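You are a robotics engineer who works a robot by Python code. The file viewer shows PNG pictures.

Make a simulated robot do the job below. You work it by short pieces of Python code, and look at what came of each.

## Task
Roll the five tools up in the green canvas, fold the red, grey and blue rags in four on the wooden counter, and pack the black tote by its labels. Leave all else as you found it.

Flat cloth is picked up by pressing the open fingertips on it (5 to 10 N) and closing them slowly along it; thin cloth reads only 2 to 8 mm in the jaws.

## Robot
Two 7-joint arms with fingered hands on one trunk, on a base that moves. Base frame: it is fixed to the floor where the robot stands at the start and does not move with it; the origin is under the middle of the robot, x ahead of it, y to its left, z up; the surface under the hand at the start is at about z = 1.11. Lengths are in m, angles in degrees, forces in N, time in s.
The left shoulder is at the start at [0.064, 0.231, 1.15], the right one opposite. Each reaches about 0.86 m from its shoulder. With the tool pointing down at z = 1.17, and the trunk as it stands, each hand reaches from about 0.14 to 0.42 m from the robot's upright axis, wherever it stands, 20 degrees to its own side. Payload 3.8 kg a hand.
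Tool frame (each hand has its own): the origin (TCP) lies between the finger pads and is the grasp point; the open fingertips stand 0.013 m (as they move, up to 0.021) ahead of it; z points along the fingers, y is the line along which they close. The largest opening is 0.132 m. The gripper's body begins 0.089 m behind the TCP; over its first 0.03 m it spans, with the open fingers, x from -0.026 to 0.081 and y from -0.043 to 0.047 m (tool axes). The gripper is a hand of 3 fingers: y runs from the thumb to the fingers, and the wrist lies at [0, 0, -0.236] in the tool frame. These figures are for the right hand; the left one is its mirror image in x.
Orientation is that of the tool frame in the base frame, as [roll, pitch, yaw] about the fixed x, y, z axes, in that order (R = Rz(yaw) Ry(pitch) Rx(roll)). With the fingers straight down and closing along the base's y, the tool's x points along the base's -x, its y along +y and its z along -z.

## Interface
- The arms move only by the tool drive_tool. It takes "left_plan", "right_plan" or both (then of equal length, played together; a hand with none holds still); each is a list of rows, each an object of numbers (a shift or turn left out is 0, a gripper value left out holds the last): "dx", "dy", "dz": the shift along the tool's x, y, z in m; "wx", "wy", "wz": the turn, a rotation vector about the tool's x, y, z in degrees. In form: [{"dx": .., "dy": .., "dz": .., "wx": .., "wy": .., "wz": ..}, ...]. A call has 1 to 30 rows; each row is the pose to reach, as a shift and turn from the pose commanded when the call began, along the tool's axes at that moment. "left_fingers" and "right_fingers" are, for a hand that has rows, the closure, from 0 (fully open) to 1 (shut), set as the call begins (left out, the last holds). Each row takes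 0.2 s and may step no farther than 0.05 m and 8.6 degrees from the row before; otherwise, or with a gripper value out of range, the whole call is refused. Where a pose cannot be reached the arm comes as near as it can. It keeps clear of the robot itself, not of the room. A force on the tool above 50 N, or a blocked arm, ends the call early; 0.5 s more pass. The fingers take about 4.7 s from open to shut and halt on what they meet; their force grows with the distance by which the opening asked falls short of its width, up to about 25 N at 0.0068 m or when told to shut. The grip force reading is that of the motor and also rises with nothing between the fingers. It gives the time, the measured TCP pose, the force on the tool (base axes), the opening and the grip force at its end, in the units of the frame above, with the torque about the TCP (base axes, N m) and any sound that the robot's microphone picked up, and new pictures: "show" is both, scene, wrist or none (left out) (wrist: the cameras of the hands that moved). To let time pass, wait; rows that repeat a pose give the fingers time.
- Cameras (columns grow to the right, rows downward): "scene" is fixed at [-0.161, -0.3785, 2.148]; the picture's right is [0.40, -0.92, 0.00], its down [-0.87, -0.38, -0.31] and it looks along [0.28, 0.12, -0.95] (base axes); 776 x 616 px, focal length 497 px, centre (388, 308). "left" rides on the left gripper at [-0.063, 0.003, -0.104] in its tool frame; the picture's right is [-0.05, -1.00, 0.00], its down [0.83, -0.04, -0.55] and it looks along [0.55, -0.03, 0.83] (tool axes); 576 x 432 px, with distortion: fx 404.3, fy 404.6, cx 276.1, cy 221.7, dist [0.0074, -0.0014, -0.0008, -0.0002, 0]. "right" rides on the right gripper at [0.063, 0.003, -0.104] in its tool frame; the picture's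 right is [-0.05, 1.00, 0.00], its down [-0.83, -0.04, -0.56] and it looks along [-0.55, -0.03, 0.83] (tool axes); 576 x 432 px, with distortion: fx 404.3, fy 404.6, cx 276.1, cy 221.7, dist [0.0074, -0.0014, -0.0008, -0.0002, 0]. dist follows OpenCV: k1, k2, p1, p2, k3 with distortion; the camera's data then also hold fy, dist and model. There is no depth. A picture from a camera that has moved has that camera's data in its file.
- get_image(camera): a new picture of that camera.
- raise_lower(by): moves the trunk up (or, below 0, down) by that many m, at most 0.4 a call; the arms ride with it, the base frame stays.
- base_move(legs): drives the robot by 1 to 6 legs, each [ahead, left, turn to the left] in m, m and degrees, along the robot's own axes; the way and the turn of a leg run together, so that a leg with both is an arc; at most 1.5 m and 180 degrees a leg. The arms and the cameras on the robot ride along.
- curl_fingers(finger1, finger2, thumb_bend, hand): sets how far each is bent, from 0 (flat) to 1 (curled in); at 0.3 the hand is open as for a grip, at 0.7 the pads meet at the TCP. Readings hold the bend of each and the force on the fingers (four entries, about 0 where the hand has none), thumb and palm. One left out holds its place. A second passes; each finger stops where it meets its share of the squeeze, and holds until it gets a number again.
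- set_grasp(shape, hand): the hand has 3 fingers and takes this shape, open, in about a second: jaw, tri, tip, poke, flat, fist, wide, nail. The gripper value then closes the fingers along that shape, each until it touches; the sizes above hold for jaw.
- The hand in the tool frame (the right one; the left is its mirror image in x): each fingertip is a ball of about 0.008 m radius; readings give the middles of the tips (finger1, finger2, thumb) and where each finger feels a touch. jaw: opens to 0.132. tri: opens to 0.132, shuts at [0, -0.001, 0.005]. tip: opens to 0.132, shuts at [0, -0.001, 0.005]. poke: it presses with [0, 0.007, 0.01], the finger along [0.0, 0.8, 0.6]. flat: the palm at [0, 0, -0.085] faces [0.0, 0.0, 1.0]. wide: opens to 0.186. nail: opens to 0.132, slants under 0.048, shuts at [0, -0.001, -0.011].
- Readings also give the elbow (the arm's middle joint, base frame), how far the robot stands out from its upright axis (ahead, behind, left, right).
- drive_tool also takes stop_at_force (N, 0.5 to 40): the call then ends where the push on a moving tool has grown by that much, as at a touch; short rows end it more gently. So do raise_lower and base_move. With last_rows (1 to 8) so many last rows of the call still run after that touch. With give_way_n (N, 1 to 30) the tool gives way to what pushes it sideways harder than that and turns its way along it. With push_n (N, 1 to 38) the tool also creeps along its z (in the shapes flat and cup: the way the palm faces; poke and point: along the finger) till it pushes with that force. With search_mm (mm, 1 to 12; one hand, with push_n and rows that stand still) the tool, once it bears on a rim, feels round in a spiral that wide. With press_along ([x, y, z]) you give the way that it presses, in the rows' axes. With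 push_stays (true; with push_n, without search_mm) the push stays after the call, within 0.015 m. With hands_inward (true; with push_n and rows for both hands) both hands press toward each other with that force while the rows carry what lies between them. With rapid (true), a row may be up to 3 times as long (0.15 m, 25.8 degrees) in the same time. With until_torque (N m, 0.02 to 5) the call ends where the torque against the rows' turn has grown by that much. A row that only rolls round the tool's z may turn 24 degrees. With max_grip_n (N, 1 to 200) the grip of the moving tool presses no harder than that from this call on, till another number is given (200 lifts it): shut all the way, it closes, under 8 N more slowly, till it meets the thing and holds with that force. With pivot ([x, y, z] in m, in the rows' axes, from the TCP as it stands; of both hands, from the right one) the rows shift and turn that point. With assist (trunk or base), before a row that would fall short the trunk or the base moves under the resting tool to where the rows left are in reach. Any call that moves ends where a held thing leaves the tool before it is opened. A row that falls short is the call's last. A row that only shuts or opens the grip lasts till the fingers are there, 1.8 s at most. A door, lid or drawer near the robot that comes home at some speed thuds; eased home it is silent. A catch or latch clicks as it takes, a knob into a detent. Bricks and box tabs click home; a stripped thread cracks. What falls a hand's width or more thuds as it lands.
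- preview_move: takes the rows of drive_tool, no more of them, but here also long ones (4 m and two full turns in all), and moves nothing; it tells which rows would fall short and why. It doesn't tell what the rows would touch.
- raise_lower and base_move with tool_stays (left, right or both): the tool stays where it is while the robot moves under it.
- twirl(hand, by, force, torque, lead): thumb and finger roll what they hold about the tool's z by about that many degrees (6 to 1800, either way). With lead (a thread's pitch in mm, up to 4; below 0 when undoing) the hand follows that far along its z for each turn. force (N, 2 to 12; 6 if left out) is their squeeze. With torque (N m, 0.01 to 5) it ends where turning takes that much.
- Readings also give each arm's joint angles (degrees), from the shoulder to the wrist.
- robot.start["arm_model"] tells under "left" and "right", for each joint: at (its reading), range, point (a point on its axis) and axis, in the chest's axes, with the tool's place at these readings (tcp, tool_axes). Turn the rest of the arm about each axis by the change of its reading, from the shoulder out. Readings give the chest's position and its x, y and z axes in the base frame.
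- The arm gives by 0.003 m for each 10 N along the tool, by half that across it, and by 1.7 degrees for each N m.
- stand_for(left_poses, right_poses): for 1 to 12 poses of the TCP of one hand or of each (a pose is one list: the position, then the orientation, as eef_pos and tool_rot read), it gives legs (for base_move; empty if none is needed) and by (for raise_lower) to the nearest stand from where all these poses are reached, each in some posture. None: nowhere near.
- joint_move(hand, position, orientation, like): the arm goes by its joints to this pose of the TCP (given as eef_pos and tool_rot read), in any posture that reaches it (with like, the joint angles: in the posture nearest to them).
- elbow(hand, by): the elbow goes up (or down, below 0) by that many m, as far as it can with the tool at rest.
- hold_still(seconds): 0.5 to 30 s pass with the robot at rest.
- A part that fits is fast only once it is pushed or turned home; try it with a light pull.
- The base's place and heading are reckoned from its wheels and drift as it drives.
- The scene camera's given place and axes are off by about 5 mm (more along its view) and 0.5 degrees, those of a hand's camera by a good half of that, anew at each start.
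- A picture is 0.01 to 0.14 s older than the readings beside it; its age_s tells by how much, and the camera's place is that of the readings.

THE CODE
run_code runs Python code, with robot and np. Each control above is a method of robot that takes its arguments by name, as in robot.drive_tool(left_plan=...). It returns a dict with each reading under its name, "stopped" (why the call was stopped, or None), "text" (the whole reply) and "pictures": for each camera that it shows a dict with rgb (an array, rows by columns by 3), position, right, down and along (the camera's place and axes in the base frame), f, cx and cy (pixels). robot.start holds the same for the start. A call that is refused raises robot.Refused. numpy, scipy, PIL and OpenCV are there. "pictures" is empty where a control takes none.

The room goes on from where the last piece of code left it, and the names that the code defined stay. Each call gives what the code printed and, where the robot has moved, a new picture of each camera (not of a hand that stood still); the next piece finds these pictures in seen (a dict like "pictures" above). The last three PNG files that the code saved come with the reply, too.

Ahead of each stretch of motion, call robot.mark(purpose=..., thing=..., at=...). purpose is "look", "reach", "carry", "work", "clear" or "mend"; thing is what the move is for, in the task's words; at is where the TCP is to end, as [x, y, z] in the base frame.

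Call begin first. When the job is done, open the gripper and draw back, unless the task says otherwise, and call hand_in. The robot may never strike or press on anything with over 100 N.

Request:
begin()

```text
The code runs in /workdir/runs/start0.
time_s: 0.0
left_eef_pos: [0.4384, -0.0487, 1.2304]
left_tool_rot: [180.0, 0.0, -179.7]
left_wrist_force: [0.0, 0.0, 0.0]
left_wrist_torque: [0.0, 0.0, 0.0]
left_opening: 0.132
left_finger_force: 0.1
left_shape: jaw
left_bend: [0.3, 0.3, 0.3]
left_finger forces: [0.1, 0.0, 0.1, 0.1, 0.0, 0.0]
left_fingertips: [[-0.012, 0.0739, 0.0047], [0.0115, 0.0737, 0.0049], [-0.0001, -0.0745, 0.0042]]
left_joint angles: [156.2, 31.8, -94.4, 60.9, -43.6, 102.9, -26.9]
left_elbow: [0.2902, 0.1959, 1.379]
right_eef_pos: [0.2916, -0.3344, 1.2323]
right_tool_rot: [179.9, -0.2, 179.6]
right_wrist_force: [0.0, 0.0, 0.0]
right_wrist_torque: [0.0, 0.0, 0.0]
right_opening: 0.132
right_finger_force: 0.0
right_shape: jaw
right_bend: [0.3, 0.3, 0.3]
right_finger forces: [0.0, 0.0, 0.0, 0.0, 0.0, 0.1]
right_fingertips: [[0.0119, 0.0748, 0.0049], [-0.0126, 0.074, 0.0062], [0.0003, -0.075, 0.004]]
right_joint angles: [43.2, 137.9, 11.4, 103.3, -34.5, 107.7, 121.1]
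right_elbow: [0.0459, -0.4608, 1.356]
trunk travel left (down, up): [-0.422, 0.059]
robot x, y, heading: [-0.003, -0.0001, 0.4]
stands out: [0.52, 0.28, 0.29, 0.54]
chest position: [0.0245, -0.0001, 1.1249]
chest axes: [[0.9365, 0.0, -0.3506], [0.0, 1.0, 0.0], [0.3506, 0.0, 0.9365]]
at 0 s; pictures: scene, right, left
```

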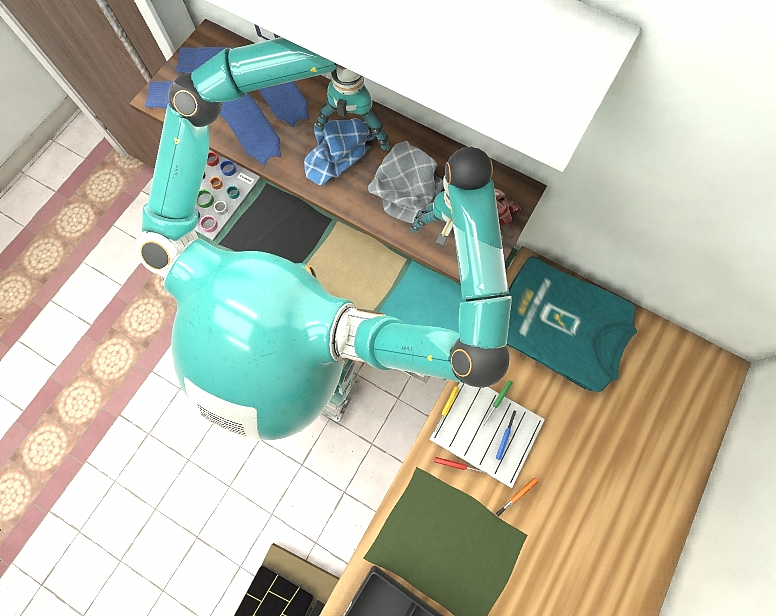

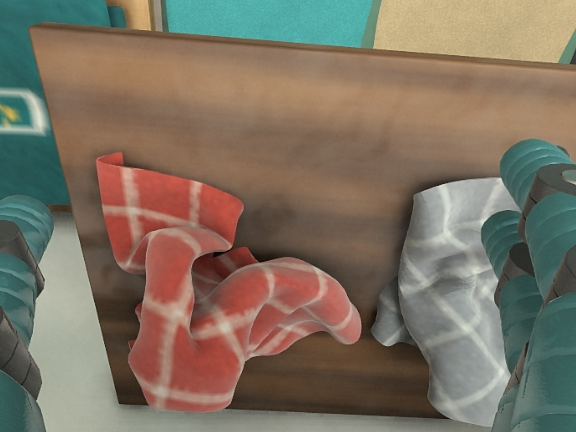

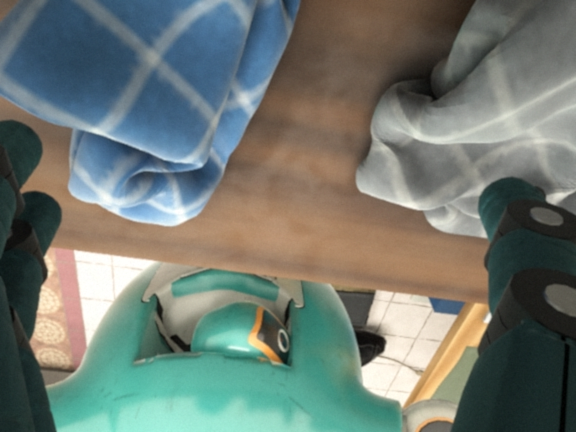

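```python
from PIL import Image
import cv2, json
print(robot.start.keys())
print(robot.start['text'][:3000])
print(robot.start['arm_model'])
P=robot.start['pictures']
for k in P:
    print(k,{a:b for a,b in P[k].items() if a!='rgb'})
im=Image.fromarray(P['scene']['rgb'])
im.resize((1552,1232),Image.LANCZOS).save('s0.png')
im.crop((300,340,620,616)).resize((1280,1104),Image.LANCZOS).save('s1.png')
im.crop((120,0,560,320)).resize((1320,960),Image.LANCZOS).save('s2.png')
```

```text
dict_keys(['stopped', 'text', 'time_s', 'left_eef_pos', 'left_tool_rot', 'left_wrist_force', 'left_wrist_torque', 'left_opening', 'left_finger_force', 'left_shape', 'left_bend', 'left_finger forces', 'left_fingertips', 'left_joint angles', 'left_elbow', 'right_eef_pos', 'right_tool_rot', 'right_wrist_force', 'right_wrist_torque', 'right_opening', 'right_finger_force', 'right_shape', 'right_bend', 'right_finger forces', 'right_fingertips', 'right_joint angles', 'right_elbow', 'trunk travel left (down, up)', 'robot x, y, heading', 'stands out', 'chest position', 'chest axes', 'pictures', 'arm_model'])
time_s: 0.0
left_eef_pos: [0.4384, -0.0487, 1.2304]
left_tool_rot: [180.0, 0.0, -179.7]
left_wrist_force: [0.0, 0.0, 0.0]
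left_wrist_torque: [0.0, 0.0, 0.0]
left_opening: 0.132
left_finger_force: 0.1
left_shape: jaw
left_bend: [0.3, 0.3, 0.3]
left_finger forces: [0.1, 0.0, 0.1, 0.1, 0.0, 0.0]
left_fingertips: [[-0.012, 0.0739, 0.0047], [0.0115, 0.0737, 0.0049], [-0.0001, -0.0745, 0.0042]]
left_joint angles: [156.2, 31.8, -94.4, 60.9, -43.6, 102.9, -26.9]
left_elbow: [0.2902, 0.1959, 1.379]
right_eef_pos: [0.2916, -0.3344, 1.2323]
right_tool_rot: [179.9, -0.2, 179.6]
right_wrist_force: [0.0, 0.0, 0.0]
right_wrist_torque: [0.0, 0.0, 0.0]
right_opening: 0.132
right_finger_force: 0.0
right_shape: jaw
right_bend: [0.3, 0.3, 0.3]
right_finger forces: [0.0, 0.0, 0.0, 0.0, 0.0, 0.1]
right_fingertips: [[0.0119, 0.0748, 0.0049], [-0.0126, 0.074, 0.0062], [0.0003, -0.075, 0.004]]
right_joint angles: [43.2, 137.9, 11.4, 103.3, -34.5, 107.7, 121.1]
right_elbow: [0.0459, -0.4608, 1.356]
trunk travel left (down, up): [-0.422, 0.059]
robot x, y, heading: [-0.003, -0.0001, 0.4]
stands out: [0.52, 0.28, 0.29, 0.54]
chest position: [0.0245, -0.0001, 1.1249]
chest axes: [[0.9365, 0.0, -0.3506], [0.0, 1.0, 0.0], [0.3506, 0.0, 0.9365]]
{'left': {'at': [156.22, 31.83, -94.36, 60.91, -43.63, 102.87, -26.91], 'range': [[-66.0, 170.0], [-23.0, 147.0], [-147.0, 147.0], [2.0, 144.0], [-164.0, 164.0], [-115.0, 115.0], [-172.0, 172.0]], 'point': [[0.02, 0.1739, 0.0], [0.0282, 0.2314, 0.0373], [0.066, 0.2294, 0.1264], [0.1591, 0.1958, 0.3313], [0.199, 0.1269, 0.3913], [0.2676, -0.0486, 0.4652], [0.287, -0.0486, 0.4137]], 'axis': [[0.0, -0.9553, -0.2955], [-0.9151, -0.1192, 0.3852], [-0.3901, 0.0202, -0.9205], [0.9047, 0.1942, -0.3792], [-0.3392, 0.8669, -0.3654], [0.8327, 0.4574, 0.3121], [-0.3512, 0.0004, 0.9363]], 'slides': [False, False, False, False, False, False, False], 'tcp': [0.3506, -0.0486, 0.2439], 'tool_axes':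 [[-0.9363, -0.0054, -0.3512], [-0.0049, 1.0, -0.0022], [0.3512, -0.0004, -0.9363]]}, 'right': {'at': [43.15, 137.88, 11.43, 103.25, -34.55, 107.67, 121.06], 'range': [[-66.0, 170.0], [-23.0, 147.0], [-147.0, 147.0], [2.0, 144.0], [-164.0, 164.0], [-115.0, 115.0], [-172.0, 172.0]], 'point': [[0.02, -0.1739, 0.0], [0.034, -0.2413, 0.0053], [0.0002, -0.3101, 0.0643], [-0.0609, -0.4608, 0.2235], [-0.0038, -0.4328, 0.3003], [0.1303, -0.3345, 0.4156], [0.1494, -0.3344, 0.3641]], 'axis': [[0.0, -0.9553, 0.2955], [-0.7295, -0.2021, -0.6534], [-0.3491, -0.7114, 0.6099], [-0.7211, 0.6196, 0.31], [0.6626, 0.4858, 0.5701], [-0.479, 0.86, -0.1761], [0.3475, 0.0016, -0.9377]], 'slides': [False, False, False, False, False, False, False], 'tcp': [0.2124, -0.3341, 0.194], 'tool_axes': [[-0.9377, 0.0065, -0.3475], [0.0055, 1.0, 0.0037], [0.3475, 0.0016, -0.9377]]}}
scene {'position': array([-0.161 , -0.3785,  2.148 ]), 'right': array([ 0.4029, -0.9153,  0.    ]), 'down': array([-0.8707, -0.3832, -0.3083]), 'along': array([ 0.2822,  0.1242, -0.9513]), 'f': 496.6, 'cx': 388.0, 'cy': 308.0, 'age_s': 0.105}
right {'position': array([ 0.2294, -0.33  ,  1.3367]), 'right': array([ 5.920e-02,  9.983e-01, -3.000e-04]), 'down': array([ 0.8323, -0.0493,  0.5521]), 'along': array([ 0.5511, -0.033 , -0.8338]), 'f': 404.3, 'cx': 276.1, 'cy': 221.7, 'fy': 404.6, 'dist': array([ 0.0074, -0.0014, -0.0008, -0.0002,  0.    ]), 'model': 'radial', 'age_s': 0.037}
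left {'position': array([ 0.5015, -0.0454,  1.3347]), 'right': array([ 0.0566, -0.9984,  0.0021]), 'down': array([-0.8305, -0.046 ,  0.5552]), 'along': array([-0.5541, -0.0332, -0.8318]), 'f': 404.3, 'cx': 276.1, 'cy': 221.7, 'fy': 404.6, 'dist': array([ 0.0074, -0.0014, -0.0008, -0.0002,  0.    ]), 'model': 'radial', 'age_s': 0.028}
at 0 s; pictures: s0.png, s1.png, s2.png
```

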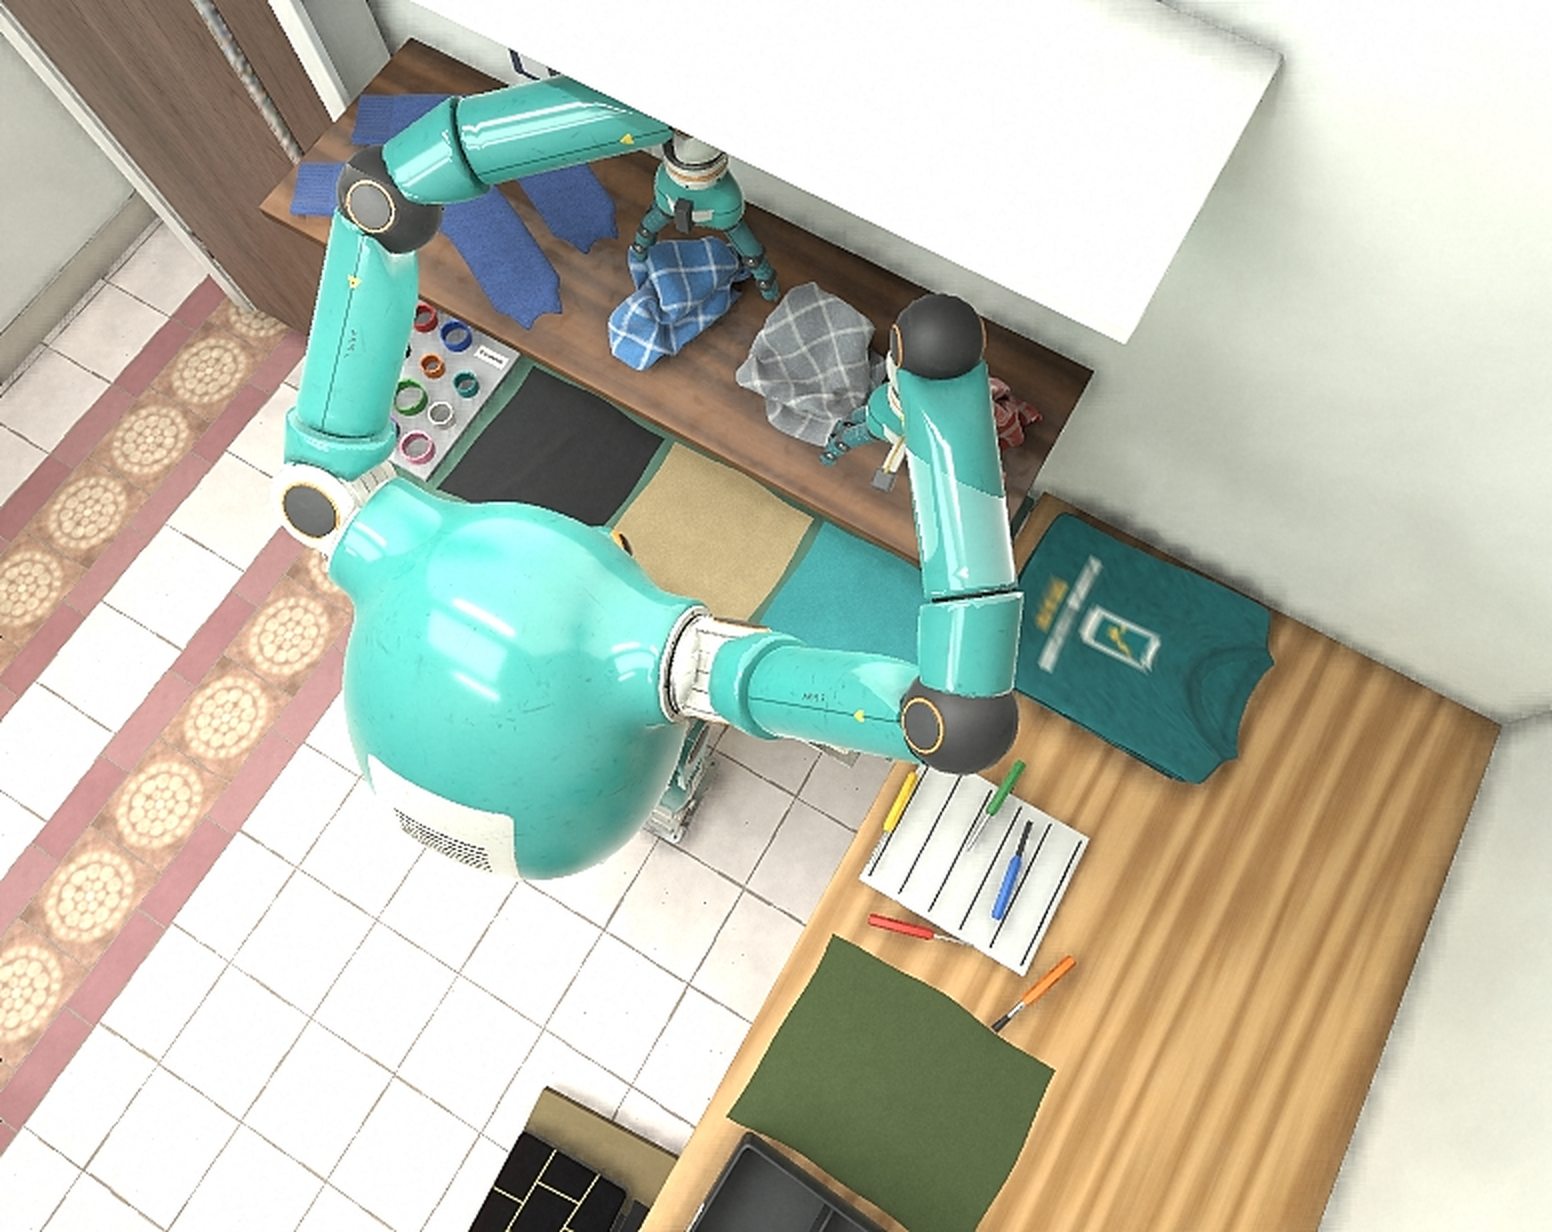

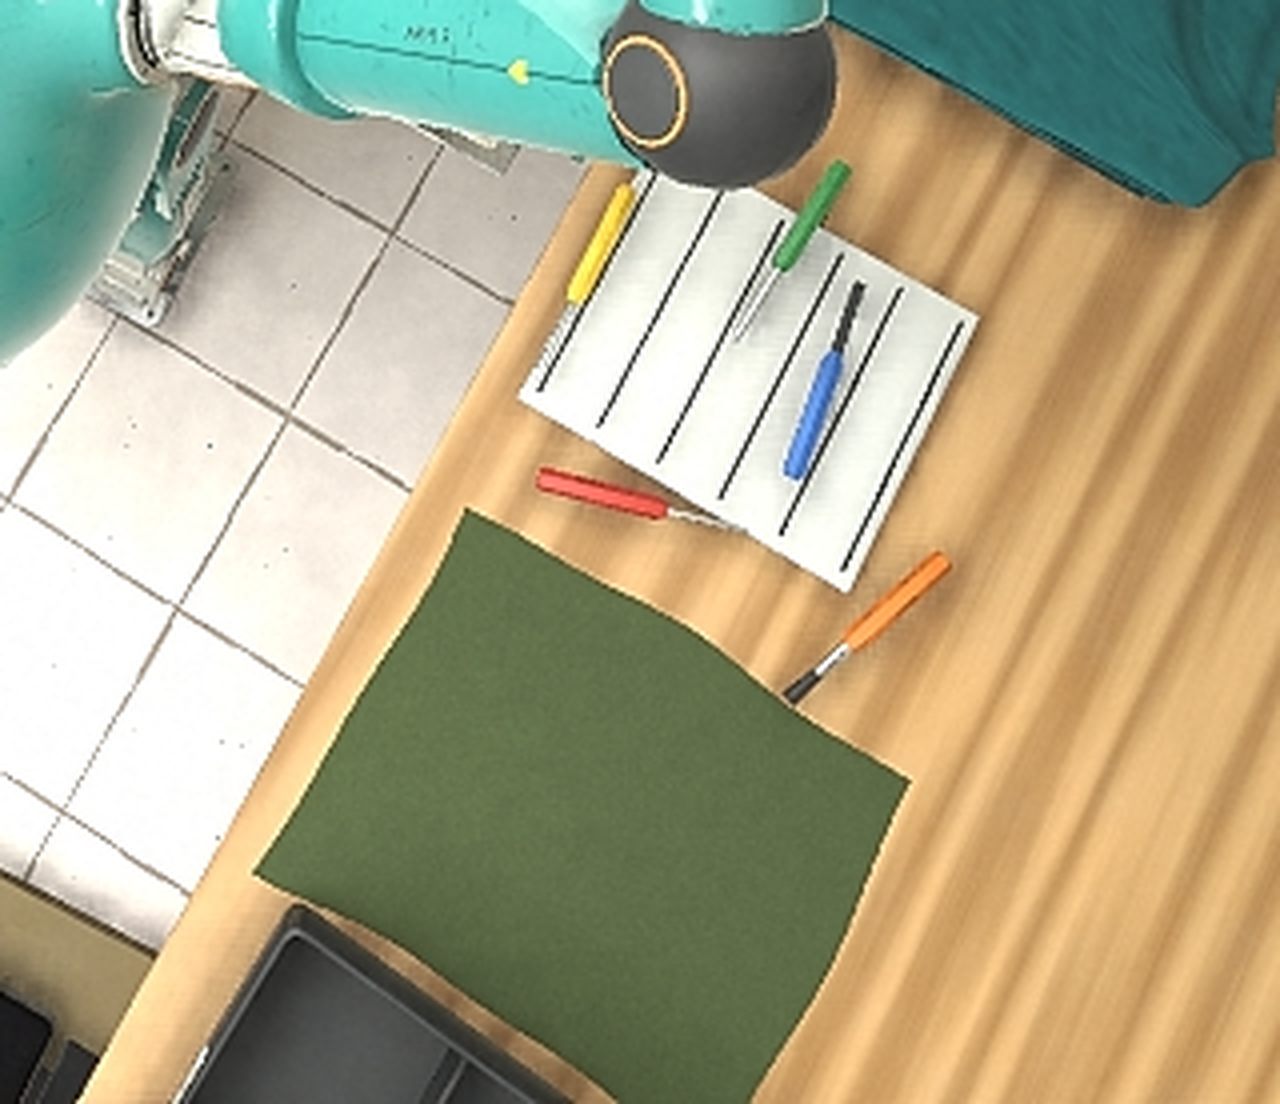

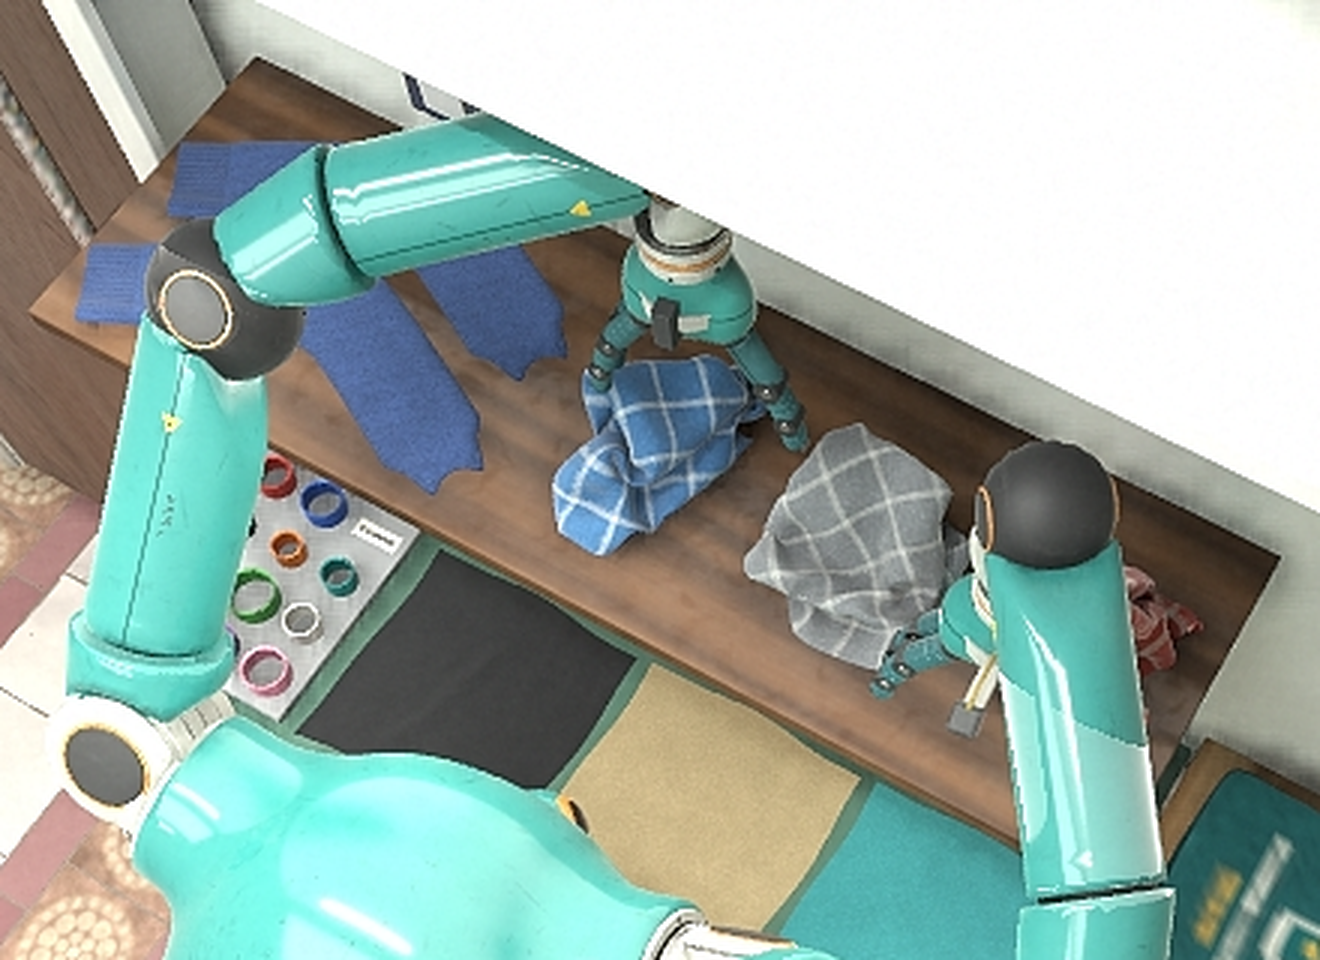

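```python
from scipy.spatial.transform import Rotation as Rot
np.set_printoptions(precision=4,suppress=True,linewidth=160)
def ray(c,u,v):
    fy=c.get('fy',c['f'])
    x=(u-c['cx'])/c['f']; y=(v-c['cy'])/fy
    if 'dist' in c and c['dist'] is not None:
        K=np.array([[c['f'],0,c['cx']],[0,fy,c['cy']],[0,0,1.]])
        x,y=cv2.undistortPoints(np.array([[[u,v]]],float),K,np.array(c['dist'],float))[0,0]
    d=np.array(c['along'])+x*np.array(c['right'])+y*np.array(c['down'])
    return np.array(c['position'],float),d/np.linalg.norm(d)
def onz(c,u,v,z):
    o,d=ray(c,u,v); return o+d*(z-o[2])/d[2]
def proj(c,p):
    p=np.asarray(p,float); q=p-np.array(c['position'])
    Z=q@np.array(c['along']); x=q@np.array(c['right'])/Z; y=q@np.array(c['down'])/Z
    if 'dist' in c and c['dist'] is not None:
        k1,k2,p1,p2,k3=c['dist']; r2=x*x+y*y; r2=np.minimum(r2,4); s=1+k1*r2+k2*r2*r2
        x,y=x*s+2*p1*x*y+p2*(r2+2*x*x), y*s+p1*(r2+2*y*y)+2*p2*x*y
    u=c['cx']+c['f']*x; v=c['cy']+c.get('fy',c['f'])*y
    u=np.where(Z>0,u,-1e4); v=np.where(Z>0,v,-1e4)
    return np.stack([u,v],-1)
def tri(*obs):
    A=np.zeros((3,3));b=np.zeros(3);rs=[]
    for c,u,v in obs:
        o,d=ray(c,u,v);M=np.eye(3)-np.outer(d,d);A+=M;b+=M@o;rs.append((o,M))
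    p=np.linalg.solve(A,b)
    return p,[float(np.linalg.norm(M@(p-o))) for o,M in rs]
def crop(c,box,s,name,grid=0):
    im=Image.fromarray(c['rgb']).crop(box).resize((int((box[2]-box[0])*s),int((box[3]-box[1])*s)),Image.BICUBIC)
    a=np.array(im)
    if grid:
        for u in range((box[0]//grid+1)*grid,box[2],grid):
            X=int((u+0.5-box[0])*s); cv2.line(a,(X,0),(X,10),(255,0,0),1); cv2.putText(a,str(u),(X-12,22),0,0.4,(255,0,0),1)
        for v in range((box[1]//grid+1)*grid,box[3],grid):
            Y=int((v+0.5-box[1])*s); cv2.line(a,(0,Y),(10,Y),(255,0,0),1); cv2.putText(a,str(v),(12,Y+4),0,0.4,(255,0,0),1)
    Image.fromarray(a).save(name)
S0=P['scene'];R0=P['right'];L0=P['left']
crop(R0,(0,0,200,240),4,'a.png',20)
crop(S0,(490,230,660,410),6,'b.png',20)
crop(L0,(250,220,576,432),4,'c.png',20)
```

```text
at 0 s; pictures: a.png, b.png, c.png
```

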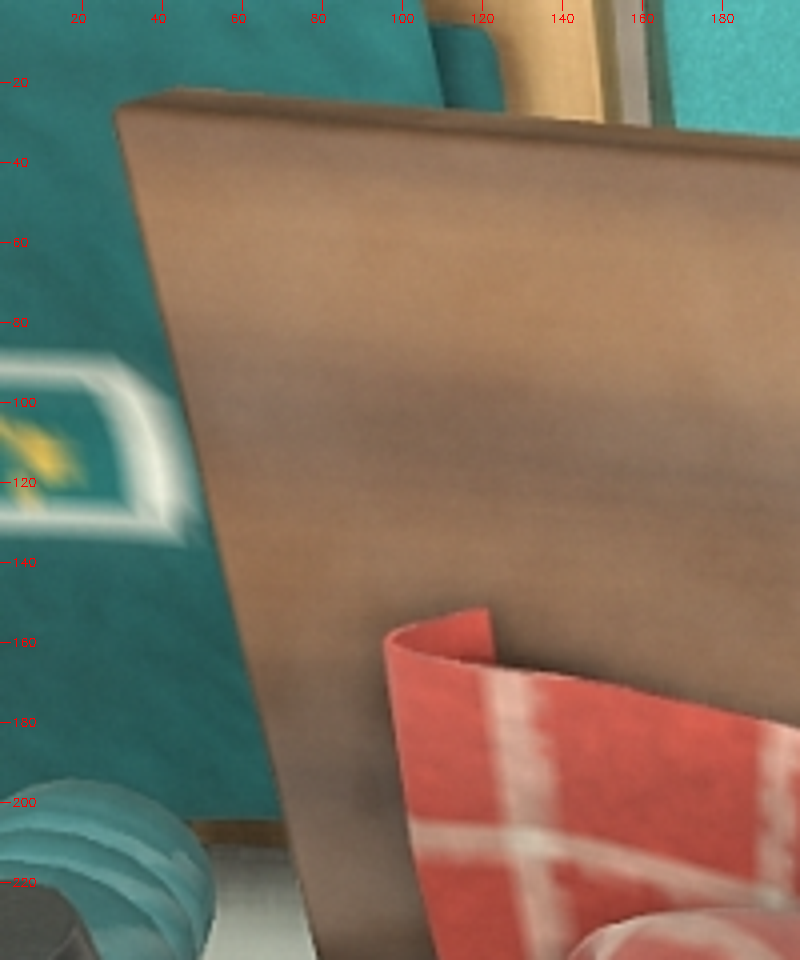

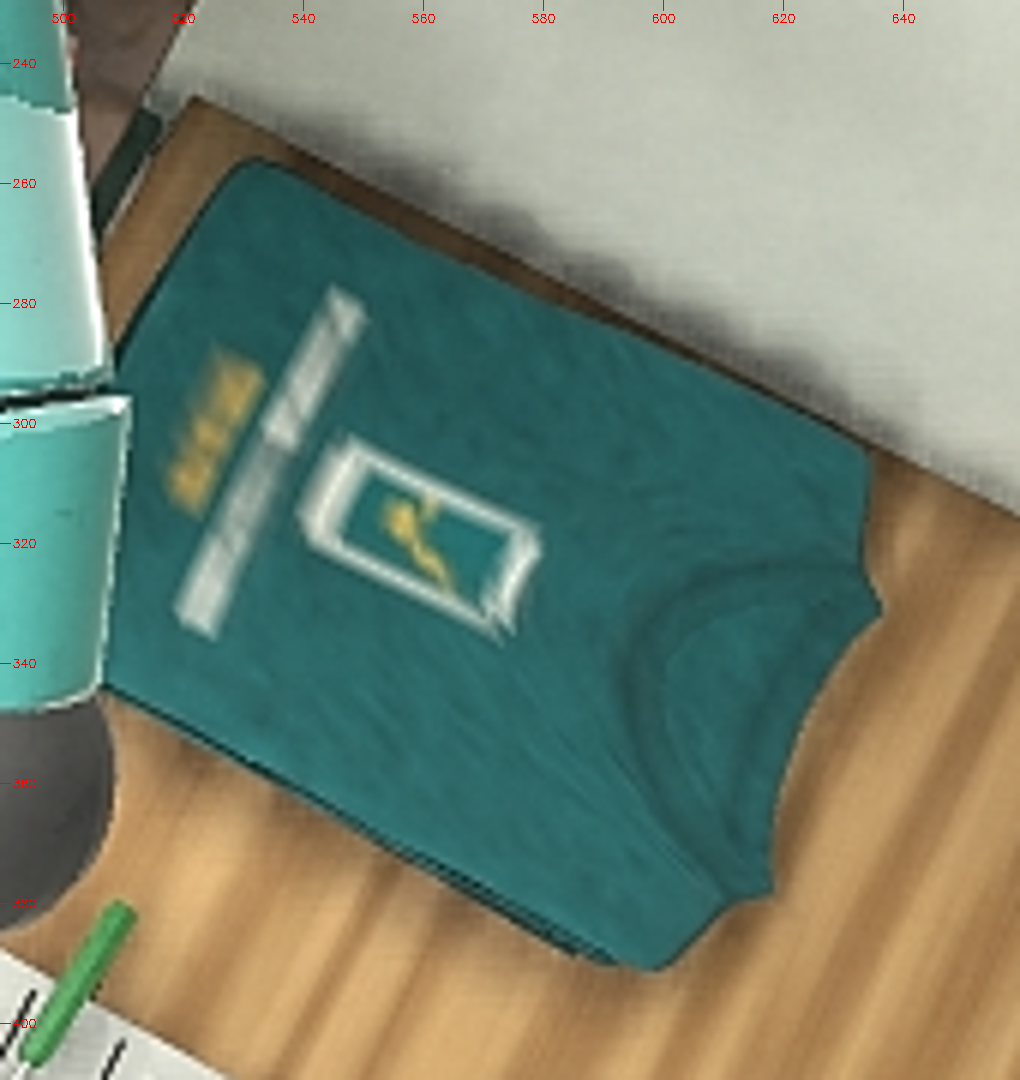

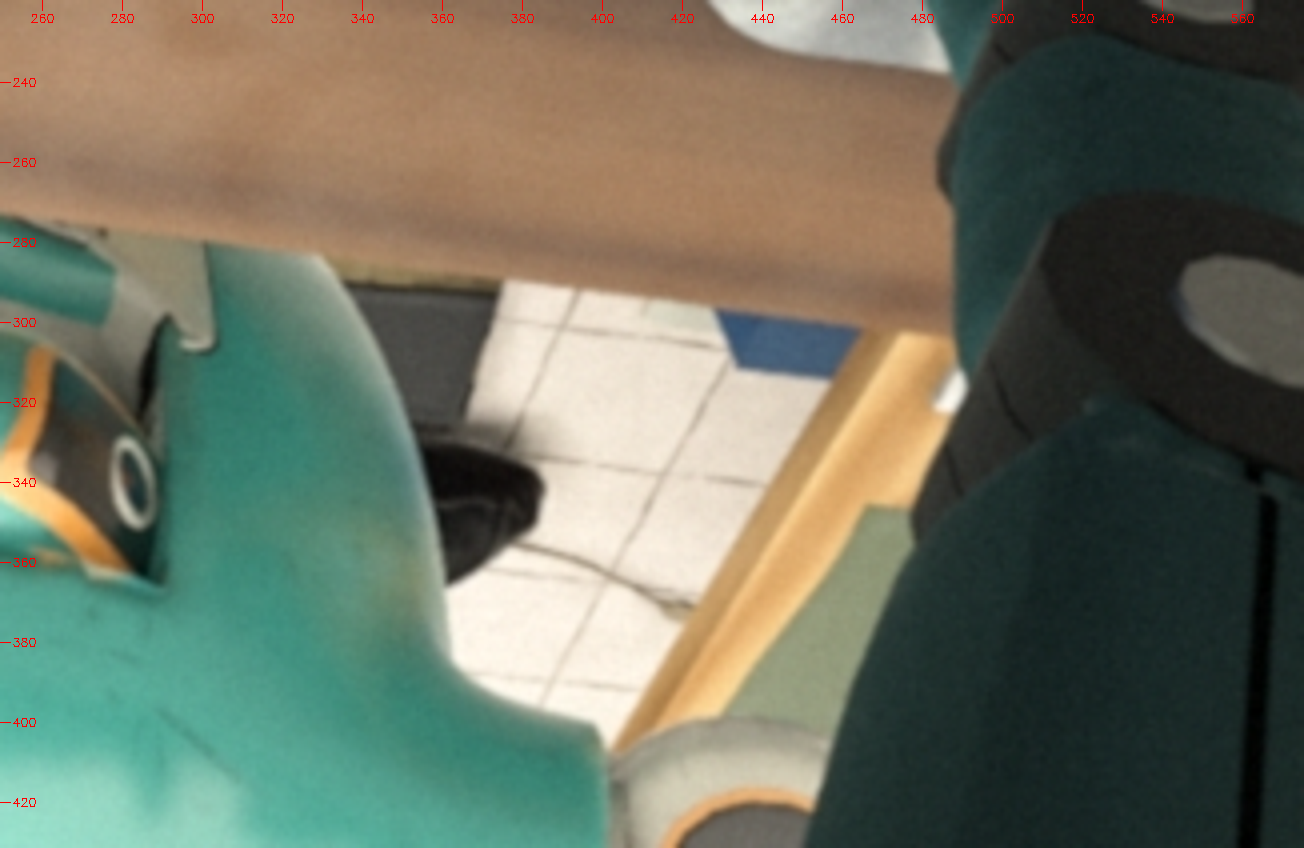

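```python
print('canvas',tri((L0,465.3,345.5),(S0,416.2,467)))
print('paper',tri((L0,483,321.8),(S0,429.5,439)))
print('logo',tri((R0,45.5,135),(S0,547.5,302.5)))
print('logo2',tri((R0,29,88),(S0,541.5,319.5)))
print('shelf corner',tri((R0,117,404),(S0,546,185.5)))
print('shelf',onz(R0,29,26,1.11),onz(R0,117,404,1.11),onz(S0,546,185.5,1.11),onz(S0,130,104,1.11),onz(S0,206,19,1.11))
def ortho(c,z,xr,yr,res=0.001,name=None,step=0.05,marks=()):
    # up = +x, left = +y
    xs=np.arange(xr[1],xr[0],-res); ys=np.arange(yr[1],yr[0],-res)
    X,Y=np.meshgrid(xs,ys,indexing='ij')
    uv=proj(c,np.stack([X,Y,np.full_like(X,z)],-1)).astype(np.float32)
    a=cv2.remap(np.ascontiguousarray(c['rgb']),uv[...,0],uv[...,1],cv2.INTER_CUBIC)
    if name:
        b=a.copy()
        for x in np.arange(np.ceil(xr[0]/step)*step,xr[1],step):
            r=int(round((xr[1]-x)/res)); cv2.line(b,(0,r),(8,r),(255,0,0),1); cv2.putText(b,'%.2f'%x,(10,r+4),0,0.4,(255,0,0),1)
            for y in np.arange(np.ceil(yr[0]/step)*step,yr[1],step):
                cc=int(round((yr[1]-y)/res)); cv2.drawMarker(b,(cc,r),(255,0,255),0,5,1)
        for y in np.arange(np.ceil(yr[0]/step)*step,yr[1],step):
            cc=int(round((yr[1]-y)/res)); cv2.line(b,(cc,0),(cc,8),(255,0,0),1); cv2.putText(b,'%.2f'%y,(cc-18,20),0,0.4,(255,0,0),1)
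        for m in marks:
            cv2.circle(b,(int(round((yr[1]-m[1])/res)),int(round((xr[1]-m[0])/res))),4,(0,255,255),1)
        Image.fromarray(b).save(name)
    return a
_=ortho(S0,0.85,(-0.8,0.7),(-1.4,0.6),0.0015,'a.png',0.1)
_=ortho(S0,0.0,(-1.3,1.0),(-1.4,1.5),0.0025,'b.png',0.2)
```

```text
canvas (array([-0.124 , -0.4486,  0.8082]), [0.006688052341581779, 0.0066880523415817])
paper (array([-0.0462, -0.4529,  0.8177]), [0.006744248498352672, 0.006744248498352584])
logo (array([ 0.3835, -0.593 ,  0.9149]), [0.003265710933262371, 0.0032657109332624485])
logo2 (array([ 0.3338, -0.5932,  0.9121]), [0.0035935484797535167, 0.0035935484797536047])
shelf corner (array([ 0.5446, -0.4716,  1.143 ]), [0.01437712879631771, 0.014377128796317775])
shelf [ 0.2531 -0.4571  1.11  ] [ 0.579  -0.5032  1.11  ] [ 0.5804 -0.4645  1.11  ] [0.3809 0.5745 1.11  ] [0.7013 0.5395 1.11  ]
at 0 s; pictures: a.png, b.png
```

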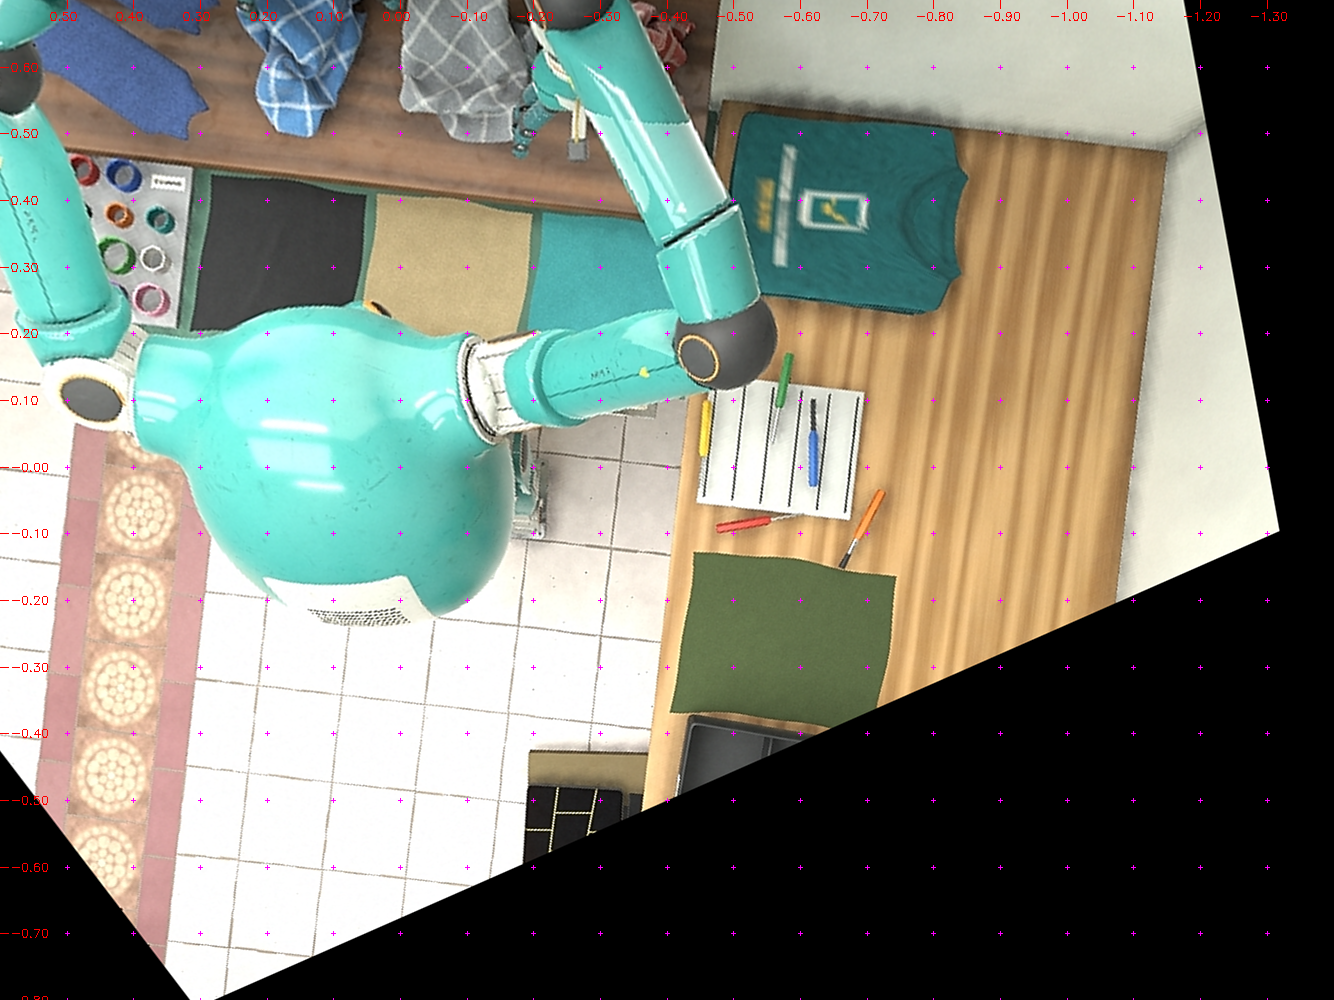

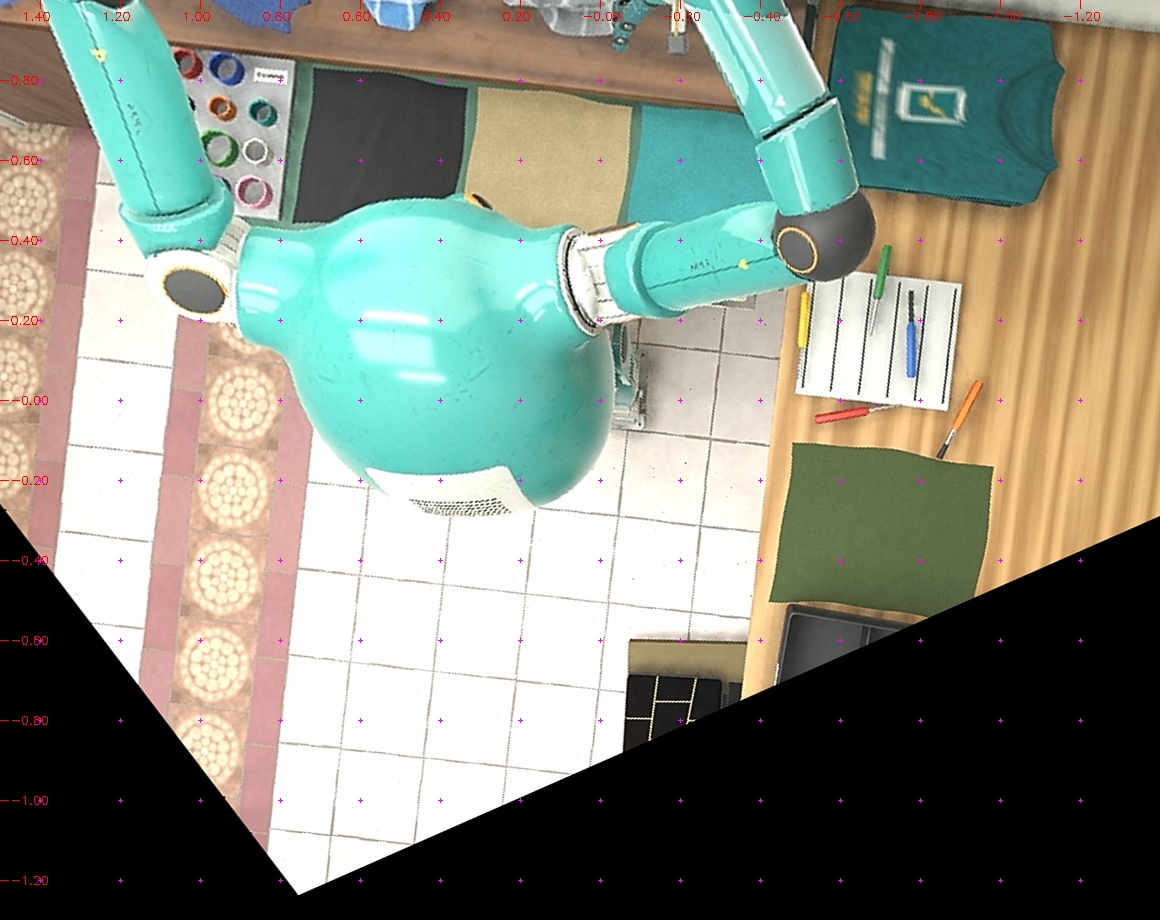

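```python
def Rm(rot): return Rot.from_euler('xyz',rot,degrees=True).as_matrix()
def tips(r,h):
    return np.array(r[h+'_eef_pos'])+np.array(r[h+'_fingertips'])@Rm(r[h+'_tool_rot']).T
st=robot.start
def overlay(c,pts,box,s,name):
    im=Image.fromarray(c['rgb']).crop(box).resize((int((box[2]-box[0])*s),int((box[3]-box[1])*s)),Image.BICUBIC)
    a=np.array(im)
    for p in pts:
        u,v=proj(c,p); cv2.drawMarker(a,(int((u+0.5-box[0])*s),int((v+0.5-box[1])*s)),(255,0,0),0,12,1)
    Image.fromarray(a).save(name)
pts=list(tips(st,'left'))+list(tips(st,'right'))+[st['left_elbow'],st['right_elbow'],L0['position'],R0['position']]
for p in pts: print(p,proj(S0,p))
overlay(S0,pts,(290,50,560,260),5,'a.png')
overlay(S0,pts,(130,50,560,400),3,'b.png')
overlay(R0,list(tips(st,'right')),(0,0,576,432),2,'c.png')
```

```text
[0.45   0.0253 1.2257] [332.2947 126.3345]
[0.4265 0.0249 1.2255] [327.7991 134.634 ]
[ 0.4389 -0.1232  1.2262] [391.6941 153.2182]
[ 0.2802 -0.2595  1.2276] [421.6895 236.5665]
[ 0.3047 -0.2605  1.2262] [426.6425 227.1698]
[ 0.2908 -0.4094  1.2282] [492.5663 259.3044]
[0.2902, 0.1959, 1.379] [204.376  107.3315]
[0.0459, -0.4608, 1.356] [486.3103 367.2028]
[ 0.5015 -0.0454  1.3347] [369.1845  83.126 ]
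[ 0.2294 -0.33    1.3367] [451.1387 247.3876]
at 0 s; pictures: a.png, b.png, c.png
```

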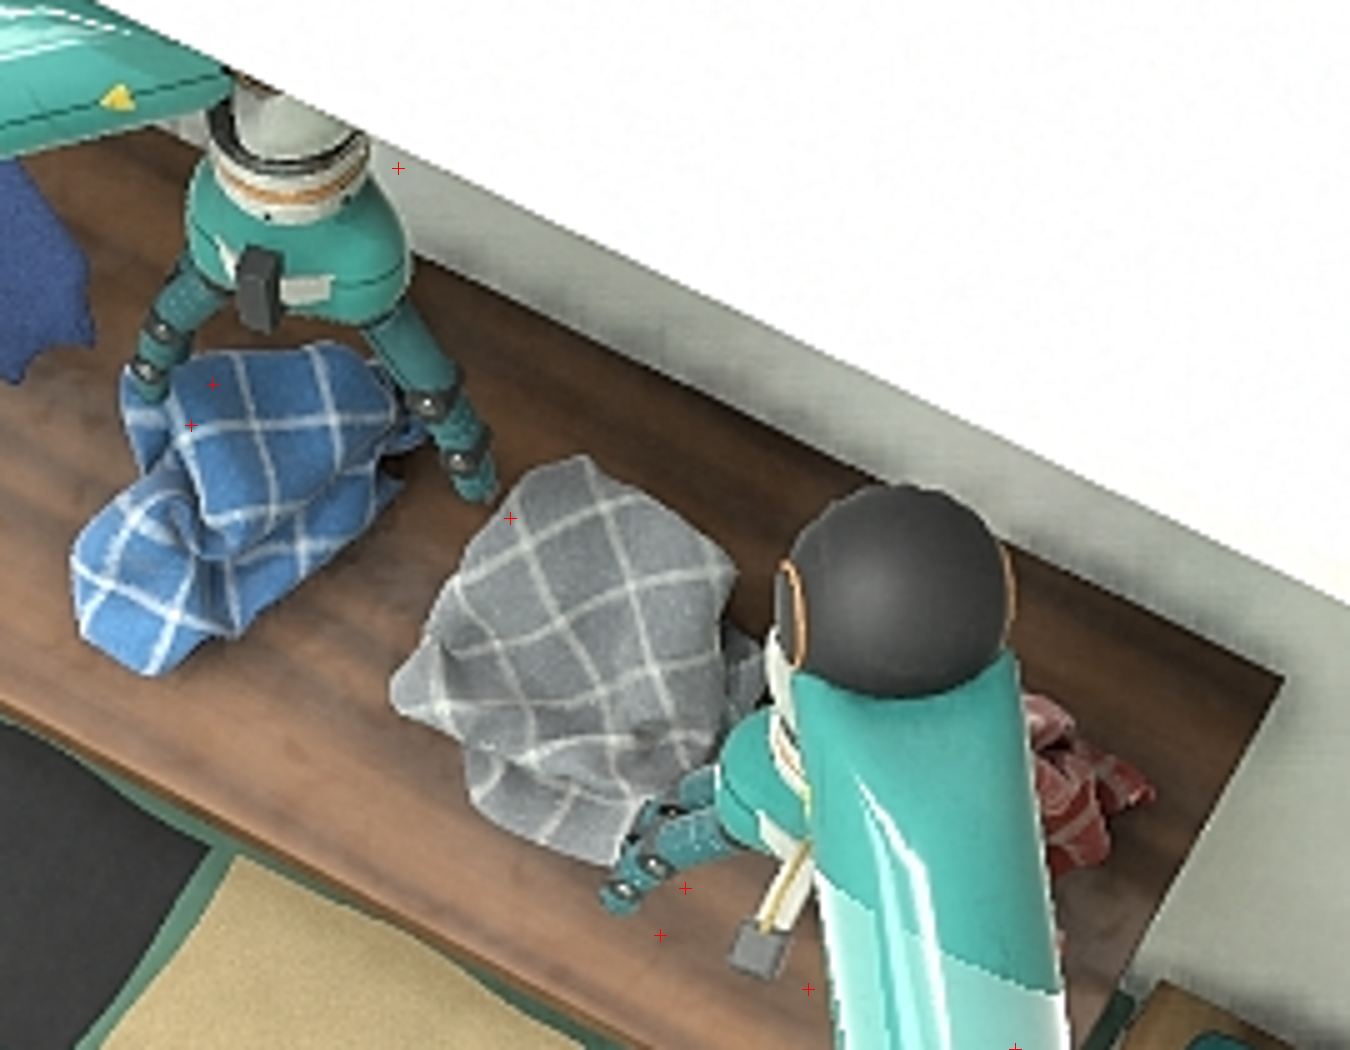

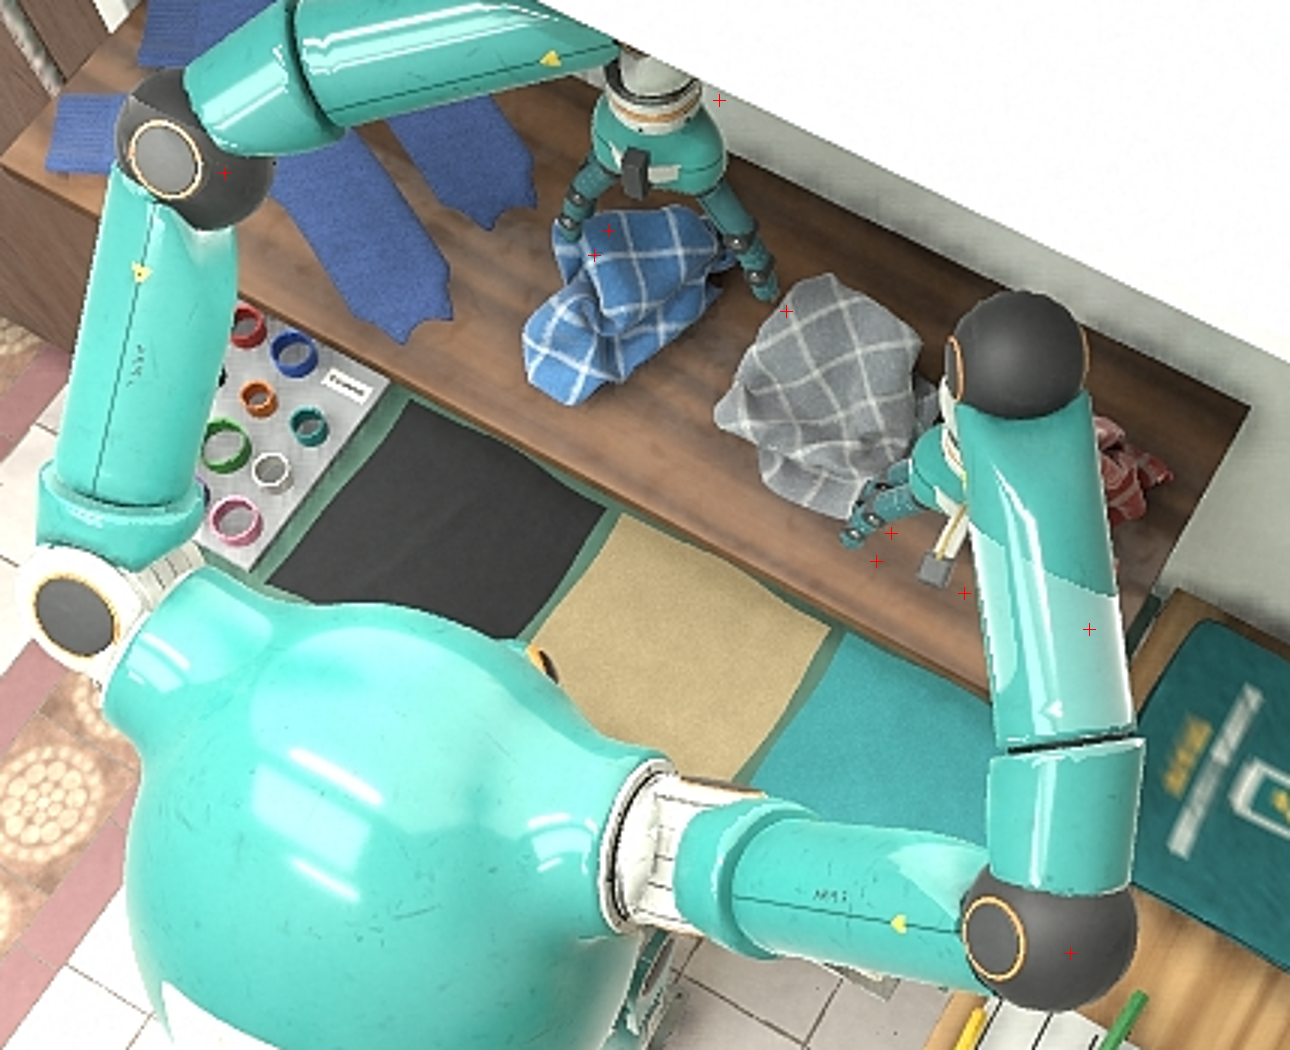

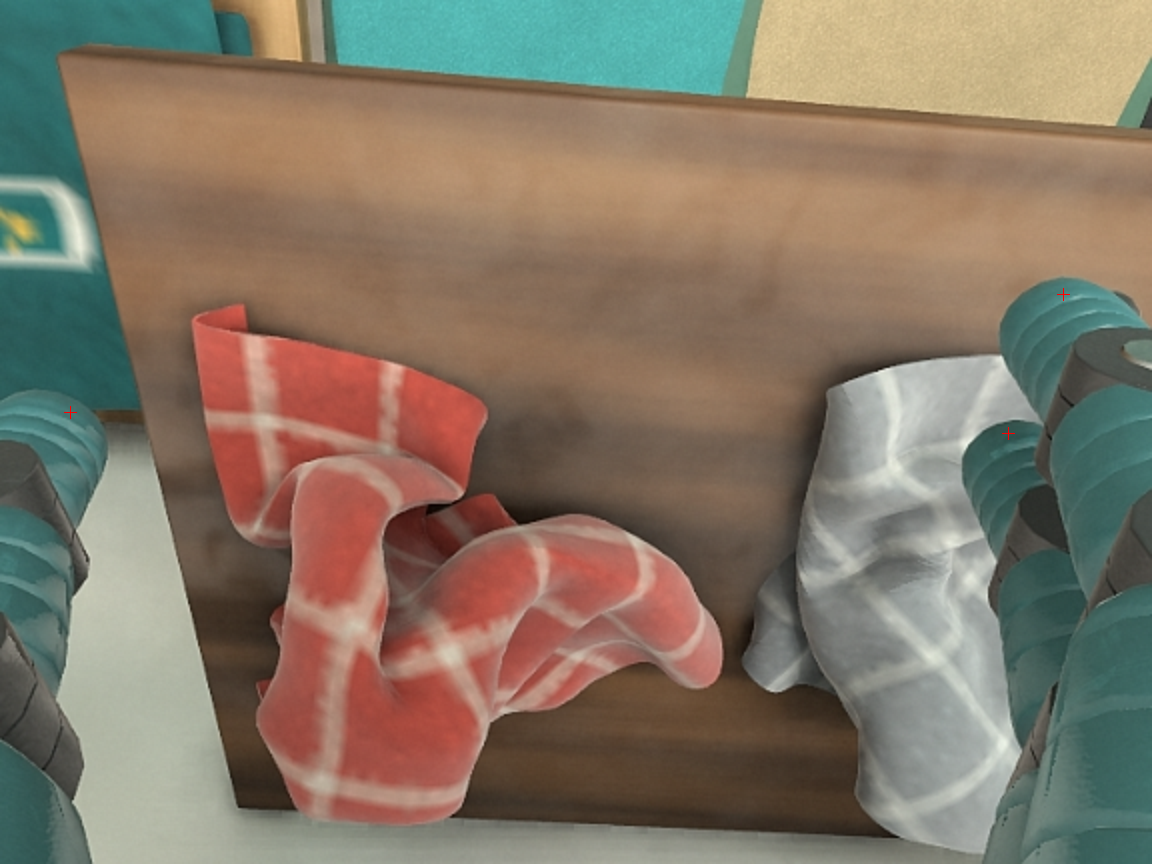

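```python
import time
from scipy.optimize import least_squares
SC0={k:v for k,v in S0.items() if k!='rgb'}
def adj(c,p):
    R=Rot.from_rotvec(np.radians(p[3:6])).as_matrix()
    d=dict(c); d['position']=np.array(c['position'])+p[:3]
    for k in('right','down','along'): d[k]=R@np.array(c[k])
    return d
cal=[(tips(st,'left')[1],(319.7,126.9),1.5),(tips(st,'left')[2],(384.5,146.5),1.5),(tips(st,'right')[0],(412.9,229.1),1.5),
     (np.array(st['left_elbow']),(194.5,100.2),2),(np.array(st['right_elbow']),(479.5,360.2),2)]
pairs=[((R0,117,404),(546,185.5)),((R0,45.5,135),(547.5,302.5)),((R0,29,88),(541.5,319.5)),((L0,465.3,345.5),(416.2,467)),((L0,483,321.8),(429.5,439))]
def calres(p):
    c=adj(SC0,p); r=[]
    for X,uv,s in cal: r+=list((proj(c,X)-uv)/s)
    for a,uv in pairs:
        q,e=tri(a,(c,*uv)); r.append(e[0]*2/0.008)
    r+=list(p[:3]/0.006)+list(p[3:]/0.5)
    return np.array(r)
sol=least_squares(calres,np.zeros(6)+1e-4); SP=sol.x; print(SP,sol.fun)
def scn(c): 
    d=adj(SC0,SP); d['rgb']=c['rgb']; return d
S=scn(S0)
for a,uv in pairs: print(tri(a,(S,*uv)))
```

```text
[-0.0007 -0.0052 -0.0017 -0.6367  0.3657 -0.4537] [-0.0259  0.3453 -0.341  -0.3247  0.9628  0.3501 -0.0314 -0.2432 -0.3408 -0.327   0.7754  0.0031  0.5751  0.1303  0.1953 -0.1168 -0.8711 -0.2835 -1.2735
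  0.7314 -0.9073]
(array([ 0.5522, -0.4868,  1.1296]), [0.003101686457321004, 0.0031016864573211013])
(array([ 0.4008, -0.6275,  0.8569]), [1.2208126770606977e-05, 1.2208126770578022e-05])
(array([ 0.3458, -0.6266,  0.8566]), [0.0023002318366014602, 0.002300231836601476])
(array([-0.1368, -0.4644,  0.7951]), [0.0005210367768049241, 0.0005210367768048583])
(array([-0.0584, -0.4696,  0.8036]), [0.0007810336275627652, 0.0007810336275627898])
at 0 s; pictures: none, as the robot has not moved
```

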